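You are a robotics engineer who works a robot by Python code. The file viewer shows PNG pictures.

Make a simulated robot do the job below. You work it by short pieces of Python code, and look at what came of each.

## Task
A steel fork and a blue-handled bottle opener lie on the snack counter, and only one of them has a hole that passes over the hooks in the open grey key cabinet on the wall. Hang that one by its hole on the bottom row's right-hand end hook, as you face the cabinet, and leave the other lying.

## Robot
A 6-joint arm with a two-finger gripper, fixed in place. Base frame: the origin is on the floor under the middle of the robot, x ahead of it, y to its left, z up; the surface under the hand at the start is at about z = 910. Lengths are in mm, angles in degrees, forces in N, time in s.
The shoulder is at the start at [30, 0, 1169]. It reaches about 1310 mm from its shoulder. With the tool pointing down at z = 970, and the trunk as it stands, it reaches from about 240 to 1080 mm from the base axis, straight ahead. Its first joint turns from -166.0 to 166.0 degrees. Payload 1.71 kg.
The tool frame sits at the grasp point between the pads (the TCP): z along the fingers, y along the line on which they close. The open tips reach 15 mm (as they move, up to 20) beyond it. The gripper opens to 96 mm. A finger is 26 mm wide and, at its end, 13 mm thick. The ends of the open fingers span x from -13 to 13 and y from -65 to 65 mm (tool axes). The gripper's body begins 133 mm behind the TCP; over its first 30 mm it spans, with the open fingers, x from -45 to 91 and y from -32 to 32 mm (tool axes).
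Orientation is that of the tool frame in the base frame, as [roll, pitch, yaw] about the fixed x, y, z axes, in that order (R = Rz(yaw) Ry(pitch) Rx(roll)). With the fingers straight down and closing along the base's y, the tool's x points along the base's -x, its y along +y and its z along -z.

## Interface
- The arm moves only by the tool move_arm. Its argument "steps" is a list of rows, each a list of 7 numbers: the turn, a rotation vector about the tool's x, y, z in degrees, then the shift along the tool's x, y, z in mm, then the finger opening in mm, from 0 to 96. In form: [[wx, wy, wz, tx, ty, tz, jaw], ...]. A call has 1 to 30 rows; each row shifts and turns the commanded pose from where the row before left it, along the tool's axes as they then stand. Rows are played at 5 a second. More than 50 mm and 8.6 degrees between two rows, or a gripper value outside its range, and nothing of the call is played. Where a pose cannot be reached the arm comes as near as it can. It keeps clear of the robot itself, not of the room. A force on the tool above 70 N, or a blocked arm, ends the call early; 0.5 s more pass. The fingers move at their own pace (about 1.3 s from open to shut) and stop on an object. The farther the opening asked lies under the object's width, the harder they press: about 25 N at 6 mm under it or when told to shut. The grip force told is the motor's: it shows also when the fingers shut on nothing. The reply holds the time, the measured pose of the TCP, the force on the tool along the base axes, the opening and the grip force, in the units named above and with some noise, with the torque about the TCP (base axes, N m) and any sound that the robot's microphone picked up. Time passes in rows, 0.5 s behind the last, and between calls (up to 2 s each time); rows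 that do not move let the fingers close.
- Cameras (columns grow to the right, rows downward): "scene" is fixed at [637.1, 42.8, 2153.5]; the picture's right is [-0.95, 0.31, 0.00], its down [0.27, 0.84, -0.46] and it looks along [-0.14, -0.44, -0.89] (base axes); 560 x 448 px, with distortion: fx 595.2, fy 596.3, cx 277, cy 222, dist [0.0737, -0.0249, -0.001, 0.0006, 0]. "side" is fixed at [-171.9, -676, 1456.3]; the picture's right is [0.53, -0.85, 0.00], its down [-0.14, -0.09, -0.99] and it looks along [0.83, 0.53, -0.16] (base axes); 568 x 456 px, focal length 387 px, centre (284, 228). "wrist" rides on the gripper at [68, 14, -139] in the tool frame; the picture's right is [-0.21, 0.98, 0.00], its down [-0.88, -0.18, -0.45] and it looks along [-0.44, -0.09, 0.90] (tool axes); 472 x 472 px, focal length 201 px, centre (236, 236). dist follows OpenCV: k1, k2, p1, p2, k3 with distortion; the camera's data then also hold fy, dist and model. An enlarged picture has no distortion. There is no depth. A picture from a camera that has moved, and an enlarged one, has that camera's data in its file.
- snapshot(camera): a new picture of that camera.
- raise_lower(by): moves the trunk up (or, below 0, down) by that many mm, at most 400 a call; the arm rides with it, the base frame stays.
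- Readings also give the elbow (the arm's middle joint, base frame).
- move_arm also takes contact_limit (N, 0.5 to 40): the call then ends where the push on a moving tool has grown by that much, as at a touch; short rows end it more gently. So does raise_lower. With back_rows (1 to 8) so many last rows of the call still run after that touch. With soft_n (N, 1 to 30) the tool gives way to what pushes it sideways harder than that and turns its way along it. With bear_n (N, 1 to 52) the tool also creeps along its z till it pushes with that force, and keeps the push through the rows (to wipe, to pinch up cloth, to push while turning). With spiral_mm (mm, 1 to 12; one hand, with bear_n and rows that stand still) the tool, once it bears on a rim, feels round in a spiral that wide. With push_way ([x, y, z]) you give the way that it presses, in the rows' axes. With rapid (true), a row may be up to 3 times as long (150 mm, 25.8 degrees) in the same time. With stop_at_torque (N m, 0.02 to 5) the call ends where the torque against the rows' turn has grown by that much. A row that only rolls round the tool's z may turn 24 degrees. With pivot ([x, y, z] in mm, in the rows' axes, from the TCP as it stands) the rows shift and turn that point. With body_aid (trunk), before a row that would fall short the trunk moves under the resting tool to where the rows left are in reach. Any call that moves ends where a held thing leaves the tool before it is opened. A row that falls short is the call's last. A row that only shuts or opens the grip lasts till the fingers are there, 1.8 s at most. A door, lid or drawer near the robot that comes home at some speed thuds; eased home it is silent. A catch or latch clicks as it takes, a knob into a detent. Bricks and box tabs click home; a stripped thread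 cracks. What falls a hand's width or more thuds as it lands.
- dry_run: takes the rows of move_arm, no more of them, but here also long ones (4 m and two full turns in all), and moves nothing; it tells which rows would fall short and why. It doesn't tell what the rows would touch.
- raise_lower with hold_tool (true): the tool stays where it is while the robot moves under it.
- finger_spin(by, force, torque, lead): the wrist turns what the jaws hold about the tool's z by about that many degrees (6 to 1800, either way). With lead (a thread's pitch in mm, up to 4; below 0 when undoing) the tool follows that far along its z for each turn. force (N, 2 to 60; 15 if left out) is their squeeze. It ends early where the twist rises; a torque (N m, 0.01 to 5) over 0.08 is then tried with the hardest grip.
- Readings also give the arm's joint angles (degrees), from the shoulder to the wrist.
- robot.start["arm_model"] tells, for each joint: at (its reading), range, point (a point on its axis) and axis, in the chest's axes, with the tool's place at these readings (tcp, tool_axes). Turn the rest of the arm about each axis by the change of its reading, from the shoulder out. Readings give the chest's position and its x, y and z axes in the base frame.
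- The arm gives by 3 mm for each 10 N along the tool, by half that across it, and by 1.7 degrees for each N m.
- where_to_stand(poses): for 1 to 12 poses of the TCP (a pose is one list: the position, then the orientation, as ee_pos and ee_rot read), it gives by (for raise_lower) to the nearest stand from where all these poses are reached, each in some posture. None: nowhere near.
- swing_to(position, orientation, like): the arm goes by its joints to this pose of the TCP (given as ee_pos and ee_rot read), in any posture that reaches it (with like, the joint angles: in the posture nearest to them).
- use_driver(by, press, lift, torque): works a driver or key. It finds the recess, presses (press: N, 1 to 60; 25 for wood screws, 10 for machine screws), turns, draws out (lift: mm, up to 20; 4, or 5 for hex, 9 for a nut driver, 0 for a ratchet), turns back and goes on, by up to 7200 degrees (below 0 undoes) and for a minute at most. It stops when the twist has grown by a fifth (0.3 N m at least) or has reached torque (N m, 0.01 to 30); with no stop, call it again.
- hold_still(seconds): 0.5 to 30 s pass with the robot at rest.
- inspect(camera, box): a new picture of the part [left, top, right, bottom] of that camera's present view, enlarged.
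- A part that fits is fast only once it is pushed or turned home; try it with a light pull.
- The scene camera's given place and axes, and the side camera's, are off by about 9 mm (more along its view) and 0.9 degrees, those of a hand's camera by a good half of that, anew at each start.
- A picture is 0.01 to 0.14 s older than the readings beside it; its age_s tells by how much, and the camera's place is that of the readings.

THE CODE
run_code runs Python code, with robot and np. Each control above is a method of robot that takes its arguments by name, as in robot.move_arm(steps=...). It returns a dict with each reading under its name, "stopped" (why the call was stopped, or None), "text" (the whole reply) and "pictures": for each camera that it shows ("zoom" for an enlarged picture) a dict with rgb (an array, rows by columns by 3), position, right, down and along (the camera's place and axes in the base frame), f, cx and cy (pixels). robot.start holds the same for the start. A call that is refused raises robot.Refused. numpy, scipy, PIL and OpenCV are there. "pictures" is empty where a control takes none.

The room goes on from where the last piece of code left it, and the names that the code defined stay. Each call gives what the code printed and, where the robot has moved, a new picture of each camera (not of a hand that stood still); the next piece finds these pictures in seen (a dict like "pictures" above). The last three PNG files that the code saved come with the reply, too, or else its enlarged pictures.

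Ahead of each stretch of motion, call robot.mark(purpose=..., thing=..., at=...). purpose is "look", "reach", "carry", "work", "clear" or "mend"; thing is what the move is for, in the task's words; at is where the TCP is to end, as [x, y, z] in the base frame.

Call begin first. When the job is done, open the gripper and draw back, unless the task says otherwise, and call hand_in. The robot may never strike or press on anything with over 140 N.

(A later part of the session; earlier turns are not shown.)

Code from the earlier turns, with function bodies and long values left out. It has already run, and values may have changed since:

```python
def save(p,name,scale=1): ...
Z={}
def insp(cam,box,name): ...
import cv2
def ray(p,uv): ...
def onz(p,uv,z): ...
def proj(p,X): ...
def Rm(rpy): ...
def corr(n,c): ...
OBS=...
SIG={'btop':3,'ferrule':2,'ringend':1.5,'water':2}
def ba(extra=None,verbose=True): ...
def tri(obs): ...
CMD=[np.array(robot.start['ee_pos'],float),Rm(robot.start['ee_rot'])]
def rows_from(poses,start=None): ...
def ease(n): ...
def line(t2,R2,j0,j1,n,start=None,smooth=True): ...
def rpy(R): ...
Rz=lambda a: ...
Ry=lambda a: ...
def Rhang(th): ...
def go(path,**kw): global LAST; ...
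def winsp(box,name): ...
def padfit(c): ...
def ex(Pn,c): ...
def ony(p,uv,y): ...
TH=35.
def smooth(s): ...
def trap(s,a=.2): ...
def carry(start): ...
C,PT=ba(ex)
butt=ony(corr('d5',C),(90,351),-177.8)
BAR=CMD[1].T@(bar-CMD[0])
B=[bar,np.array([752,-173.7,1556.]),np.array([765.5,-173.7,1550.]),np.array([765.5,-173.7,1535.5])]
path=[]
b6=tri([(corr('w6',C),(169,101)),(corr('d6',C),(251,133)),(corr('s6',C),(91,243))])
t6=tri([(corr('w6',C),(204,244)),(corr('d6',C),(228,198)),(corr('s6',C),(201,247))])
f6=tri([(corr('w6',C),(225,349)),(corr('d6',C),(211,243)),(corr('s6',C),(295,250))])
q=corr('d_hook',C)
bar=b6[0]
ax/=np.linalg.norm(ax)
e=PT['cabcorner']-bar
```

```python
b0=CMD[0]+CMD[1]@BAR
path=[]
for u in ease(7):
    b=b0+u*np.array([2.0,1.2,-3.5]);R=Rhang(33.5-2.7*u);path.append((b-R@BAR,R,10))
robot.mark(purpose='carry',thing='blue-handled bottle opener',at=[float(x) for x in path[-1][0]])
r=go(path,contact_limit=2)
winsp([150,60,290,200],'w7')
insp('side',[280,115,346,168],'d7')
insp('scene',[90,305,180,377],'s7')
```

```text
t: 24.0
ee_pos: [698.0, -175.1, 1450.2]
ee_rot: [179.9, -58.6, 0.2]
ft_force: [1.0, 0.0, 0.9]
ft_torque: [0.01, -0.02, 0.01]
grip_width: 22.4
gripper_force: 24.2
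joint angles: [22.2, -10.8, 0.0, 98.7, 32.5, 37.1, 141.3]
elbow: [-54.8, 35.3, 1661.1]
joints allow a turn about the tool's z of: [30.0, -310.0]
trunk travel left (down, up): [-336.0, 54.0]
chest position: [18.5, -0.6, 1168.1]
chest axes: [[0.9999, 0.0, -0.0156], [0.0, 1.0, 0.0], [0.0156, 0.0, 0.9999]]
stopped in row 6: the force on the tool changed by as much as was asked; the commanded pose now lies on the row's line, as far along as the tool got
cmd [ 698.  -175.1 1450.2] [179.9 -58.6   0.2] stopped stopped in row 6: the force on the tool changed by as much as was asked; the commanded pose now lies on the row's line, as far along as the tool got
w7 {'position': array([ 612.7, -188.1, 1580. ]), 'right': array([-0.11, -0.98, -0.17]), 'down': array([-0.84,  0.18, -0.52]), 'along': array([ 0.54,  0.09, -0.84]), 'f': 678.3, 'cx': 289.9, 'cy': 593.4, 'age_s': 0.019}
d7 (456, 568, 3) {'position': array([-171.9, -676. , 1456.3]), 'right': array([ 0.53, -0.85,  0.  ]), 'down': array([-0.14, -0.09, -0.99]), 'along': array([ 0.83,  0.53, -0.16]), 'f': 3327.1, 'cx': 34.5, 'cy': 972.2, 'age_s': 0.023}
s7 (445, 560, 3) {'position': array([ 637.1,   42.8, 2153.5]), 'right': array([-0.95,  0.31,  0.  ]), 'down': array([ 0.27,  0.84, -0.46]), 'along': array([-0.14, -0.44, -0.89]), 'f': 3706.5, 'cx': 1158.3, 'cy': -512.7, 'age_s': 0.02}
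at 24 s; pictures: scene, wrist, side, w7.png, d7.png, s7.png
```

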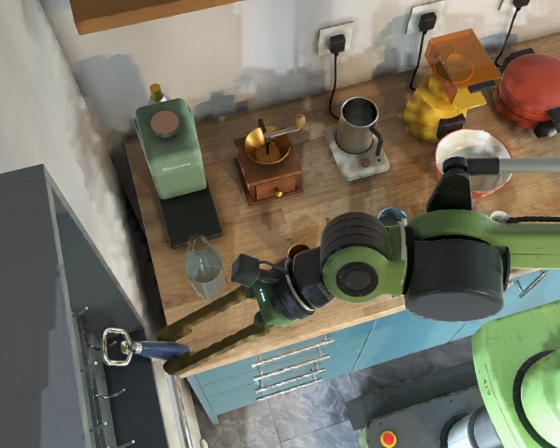

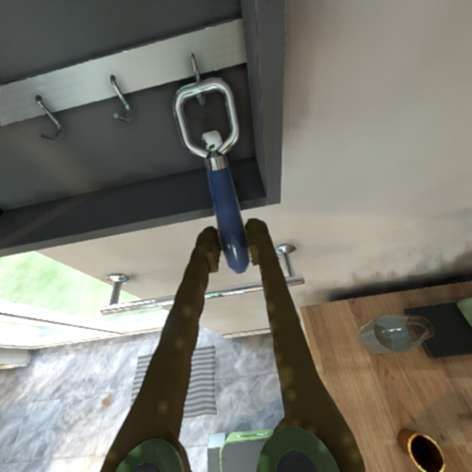

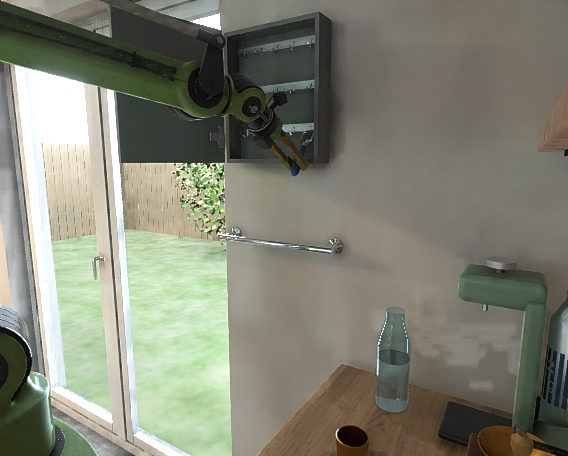

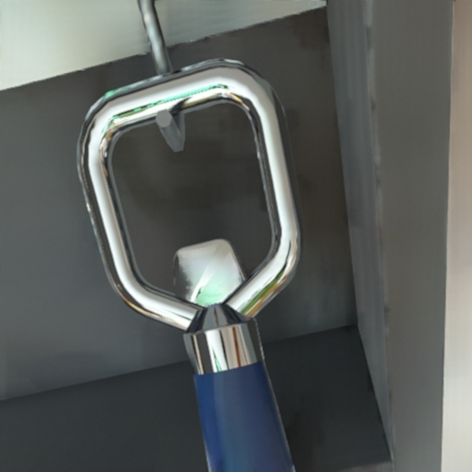

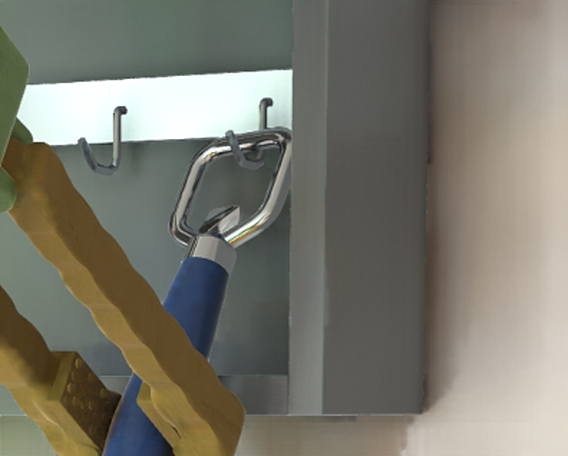

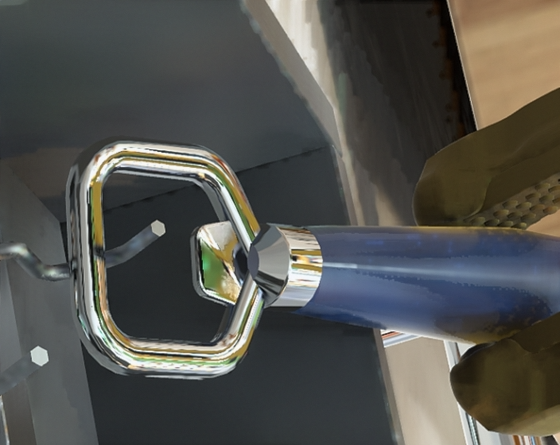

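```python
back=CMD[0]+CMD[1]@np.array([0,0,-140.])
robot.mark(purpose='clear',thing='blue-handled bottle opener',at=[float(x) for x in back])
r=go([(CMD[0],CMD[1],j) for j in (26,34,44)])
winsp([135,65,345,275],'w8')
insp('side',[275,115,355,180],'d8')
```

```text
t: 25.6
ee_pos: [696.9, -174.9, 1451.9]
ee_rot: [179.6, -58.4, 0.2]
ft_force: [0.0, -0.3, -0.1]
mean force: [0.03, 0.06, 0.03]
ft_torque: [-0.03, -0.03, -0.01]
grip_width: 43.7
gripper_force: 0.0
joint angles: [22.2, -10.8, 0.0, 98.6, 32.2, 37.1, 141.5]
elbow: [-54.8, 35.3, 1661.1]
joints allow a turn about the tool's z of: [30.0, -310.0]
trunk travel left (down, up): [-336.0, 54.0]
chest position: [18.5, -0.7, 1168.1]
chest axes: [[0.9999, 0.0, -0.0156], [0.0, 1.0, 0.0], [0.0156, 0.0, 0.9999]]
cmd [ 698.  -175.1 1450.2] [179.9 -58.6   0.2] stopped None
w8 {'position': array([ 613.9, -189. , 1581.5]), 'right': array([-0.11, -0.98, -0.17]), 'down': array([-0.84,  0.18, -0.51]), 'along': array([ 0.53,  0.09, -0.84]), 'f': 452.2, 'cx': 227.0, 'cy': 384.3, 'age_s': 0.018}
d8 (456, 568, 3) {'position': array([-171.9, -676. , 1456.3]), 'right': array([ 0.53, -0.85,  0.  ]), 'down': array([-0.14, -0.09, -0.99]), 'along': array([ 0.83,  0.53, -0.16]), 'f': 2712.9, 'cx': 66.5, 'cy': 792.7, 'age_s': 0.022}
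at 26 s; pictures: scene, wrist, side, w8.png, d8.png
```

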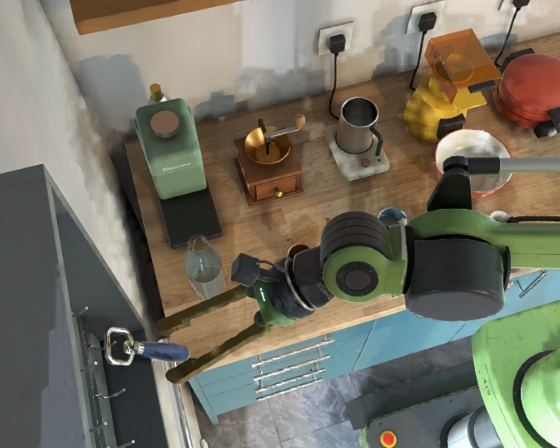

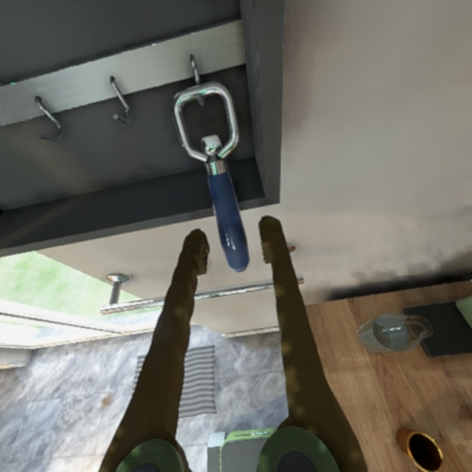

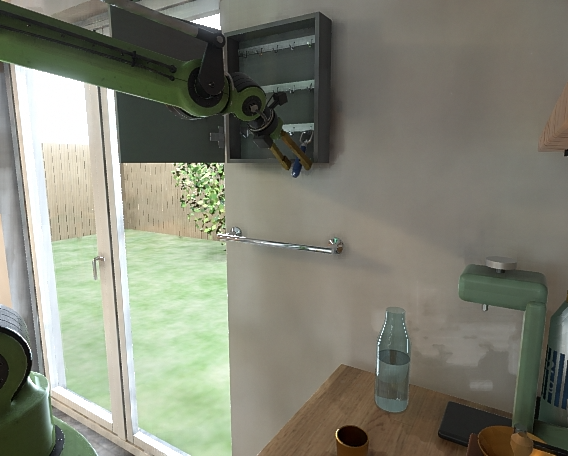

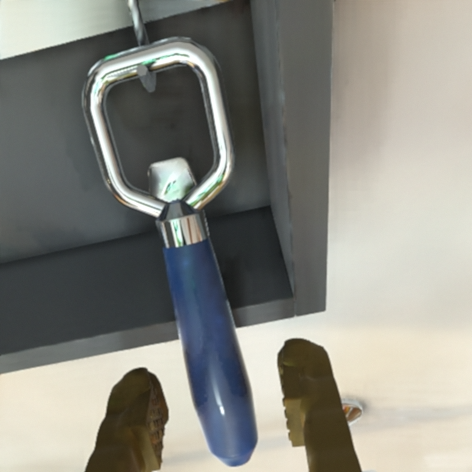

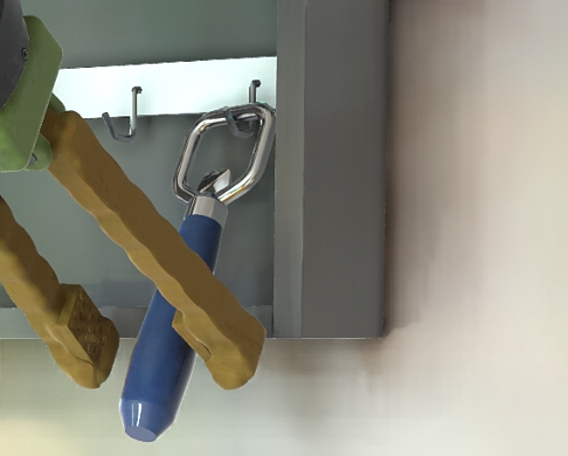

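```python
winsp([150,60,290,200],'w9')
insp('side',[280,115,346,168],'d9')
insp('scene',[90,305,180,377],'s9')
print(tri([(corr('w8',C),(148,60)),(corr('d8',C),(234,112))]))
print(tri([(corr('w7',C),(168,99)),(corr('d7',C),(250,140)),(corr('s7',C),(88,258))]))
```

```text
w9 {'position': array([ 613.9, -189. , 1581.5]), 'right': array([-0.11, -0.98, -0.17]), 'down': array([-0.84,  0.18, -0.51]), 'along': array([ 0.53,  0.09, -0.84]), 'f': 678.3, 'cx': 289.9, 'cy': 593.4, 'age_s': 0.018}
d9 (456, 568, 3) {'position': array([-171.9, -676. , 1456.3]), 'right': array([ 0.53, -0.85,  0.  ]), 'down': array([-0.14, -0.09, -0.99]), 'along': array([ 0.83,  0.53, -0.16]), 'f': 3327.1, 'cx': 34.5, 'cy': 972.2, 'age_s': 0.022}
s9 (445, 560, 3) {'position': array([ 637.1,   42.8, 2153.5]), 'right': array([-0.95,  0.31,  0.  ]), 'down': array([ 0.27,  0.84, -0.46]), 'along': array([-0.14, -0.44, -0.89]), 'f': 3706.5, 'cx': 1158.3, 'cy': -512.7, 'age_s': 0.052}
(array([ 756.8 , -175.4 , 1534.55]), array([0.86, 0.86]))
(array([ 764.85, -173.48, 1532.87]), array([0.87, 0.99, 0.81]))
at 26 s; pictures: w9.png, d9.png, s9.png
```

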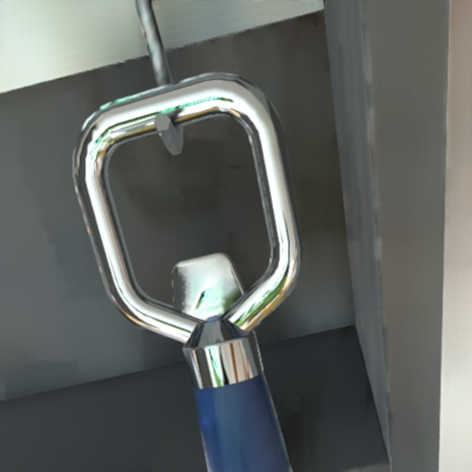

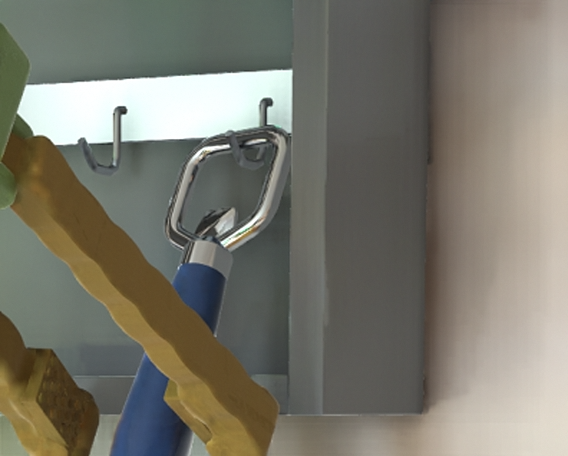

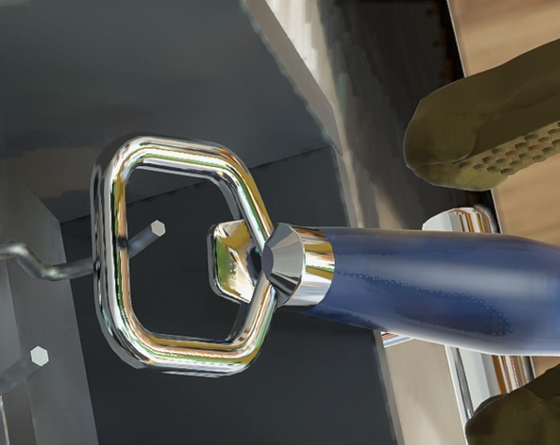

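```python
print(tri([(corr('w9',C),(165,111)),(corr('d9',C),(245,139)),(corr('s9',C),(114,255))]))
print(tri([(corr('w9',C),(202,258)),(corr('d9',C),(222,209)),(corr('s9',C),(211,260))]))
print(tri([(corr('w7',C),(203,244)),(corr('d7',C),(227,207)),(corr('s7',C),(195,261))]))
insp('side',[296,124,320,143],'d9z')
winsp([180,75,225,120],'w9z')
```

```text
(array([ 760.95, -173.37, 1533.23]), array([0.82, 0.95, 1.62]))
(array([ 747.9 , -173.89, 1511.88]), array([0.86, 0.44, 0.61]))
(array([ 750.35, -174.1 , 1512.27]), array([0.75, 0.63, 0.48]))
d9z (456, 568, 3) {'position': array([-171.9, -676. , 1456.3]), 'right': array([ 0.53, -0.85,  0.  ]), 'down': array([-0.14, -0.09, -0.99]), 'along': array([ 0.83,  0.53, -0.16]), 'f': 6187.3, 'cx': -100.0, 'cy': 1740.0, 'age_s': 0.022}
w9z {'position': array([ 613.9, -189. , 1581.5]), 'right': array([-0.11, -0.98, -0.17]), 'down': array([-0.84,  0.18, -0.51]), 'along': array([ 0.53,  0.09, -0.84]), 'f': 2110.2, 'cx': 587.4, 'cy': 1688.7, 'age_s': 0.018}
at 26 s; pictures: d9z.png, w9z.png
```

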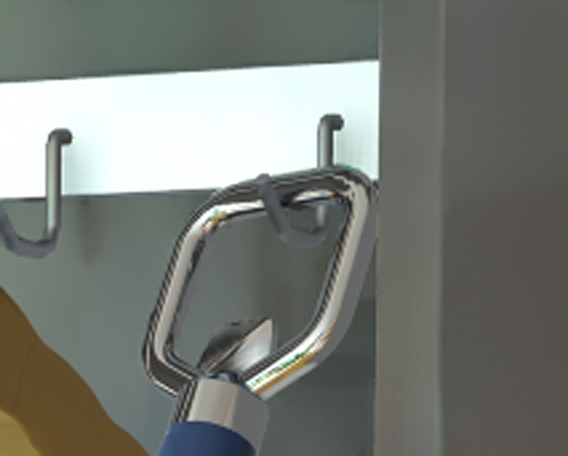

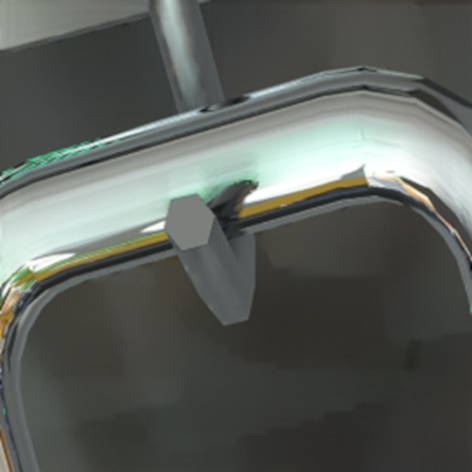

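```python
robot.mark(purpose='clear',thing='blue-handled bottle opener',at=[float(x) for x in back])
r=go(line(back,CMD[1],44,90,9))
insp('scene',[90,305,180,377],'s10')
r=robot.hold_still(seconds=2);print(r['text'])
insp('scene',[90,305,180,377],'s11')
insp('side',[225,95,345,191],'d11')
winsp([60,60,320,320],'w11')
for a,b in [('s9','s10'),('s10','s11')]:
    g=lambda n:cv2.cvtColor(np.asarray(Z[n]['rgb']).astype(np.uint8),cv2.COLOR_RGB2GRAY)[125:385,85:335].astype(np.float32)
    print(a,b,cv2.phaseCorrelate(g(a),g(b)))
```

```text
t: 27.9
ee_pos: [579.2, -175.1, 1524.4]
ee_rot: [179.9, -58.3, -0.1]
ft_force: [0.9, -0.3, -0.7]
ft_torque: [0.02, 0.03, 0.02]
grip_width: 90.4
gripper_force: 0.2
joint angles: [29.5, -24.3, 0.0, 85.4, 39.5, 41.4, 132.2]
elbow: [-148.3, 100.7, 1620.3]
joints allow a turn about the tool's z of: [30.0, -300.0]
trunk travel left (down, up): [-336.0, 54.0]
chest position: [18.5, -0.6, 1168.1]
chest axes: [[0.9999, 0.0, -0.0156], [0.0, 1.0, 0.0], [0.0156, 0.0, 0.9999]]
cmd [ 578.5  -175.27 1523.14] [179.9 -58.6   0.2] stopped None
s10 (445, 560, 3) {'position': array([ 637.1,   42.8, 2153.5]), 'right': array([-0.95,  0.31,  0.  ]), 'down': array([ 0.27,  0.84, -0.46]), 'along': array([-0.14, -0.44, -0.89]), 'f': 3706.5, 'cx': 1158.3, 'cy': -512.7, 'age_s': 0.034}
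t: 29.9
ee_pos: [579.2, -175.1, 1524.4]
ee_rot: [179.9, -58.5, -0.1]
ft_force: [-0.1, 0.0, 0.1]
mean force: [-0.07, 0.06, 0.03]
ft_torque: [0.0, 0.02, 0.02]
grip_width: 90.4
gripper_force: 0.0
joint angles: [29.5, -24.3, 0.0, 85.4, 39.5, 41.4, 132.3]
elbow: [-148.3, 100.7, 1620.3]
trunk travel left (down, up): [-336.0, 54.0]
chest position: [18.4, -0.6, 1168.1]
chest axes: [[0.9999, 0.0, -0.0155], [0.0, 1.0, 0.0], [0.0155, 0.0, 0.9999]]
s11 (445, 560, 3) {'position': array([ 637.1,   42.8, 2153.5]), 'right': array([-0.95,  0.31,  0.  ]), 'down': array([ 0.27,  0.84, -0.46]), 'along': array([-0.14, -0.44, -0.89]), 'f': 3706.5, 'cx': 1158.3, 'cy': -512.7, 'age_s': 0.033}
d11 (456, 568, 3) {'position': array([-171.9, -676. , 1456.3]), 'right': array([ 0.53, -0.85,  0.  ]), 'down': array([-0.14, -0.09, -0.99]), 'along': array([ 0.83,  0.53, -0.16]), 'f': 1830.4, 'cx': 279.3, 'cy': 630.3, 'age_s': 0.036}
w11 {'position': array([ 494.2, -189.5, 1653.7]), 'right': array([-0.11, -0.98, -0.18]), 'down': array([-0.84,  0.19, -0.51]), 'along': array([ 0.54,  0.09, -0.84]), 'f': 365.2, 'cx': 319.5, 'cy': 319.5, 'age_s': 0.032}
s9 s10 ((-0.17658760628435743, -0.06342462839617724), 0.731872657832393)
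s10 s11 ((-0.0052791378380447895, 0.0026297241570034657), 0.9907933144180863)
at 30 s; pictures: scene, wrist, side, s11.png, d11.png, w11.png
```

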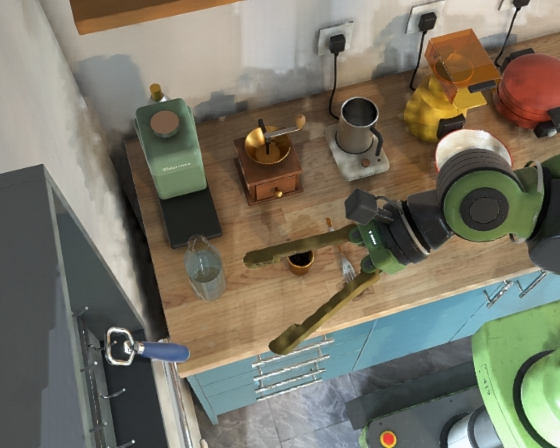

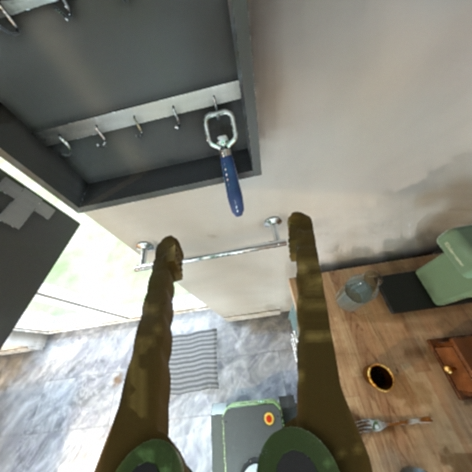

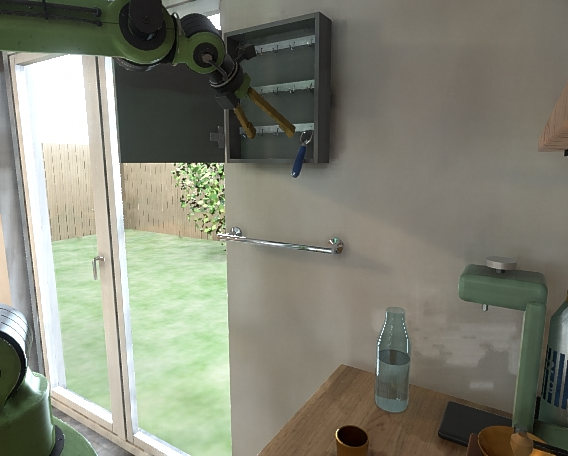

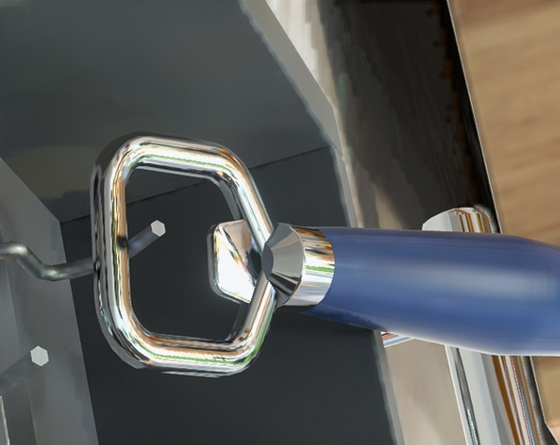

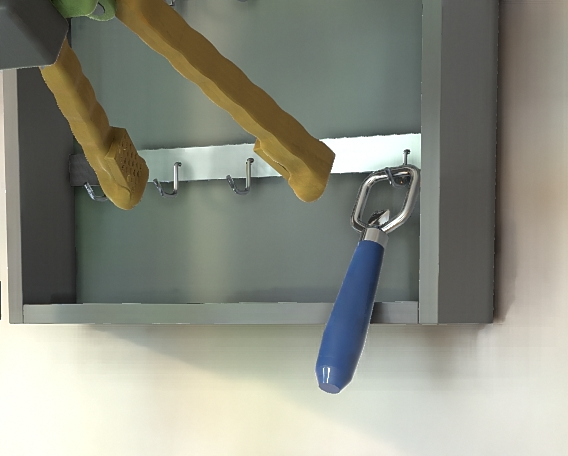

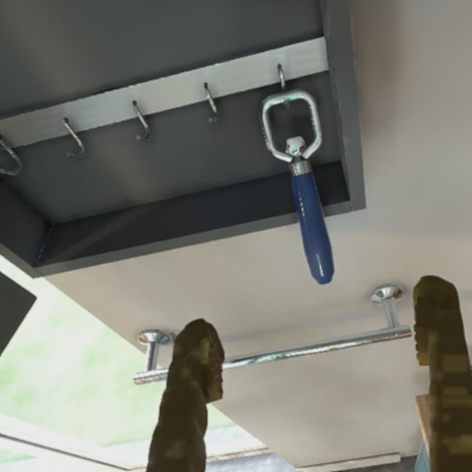

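Request:
hand_in()

```text
Handed in.
```

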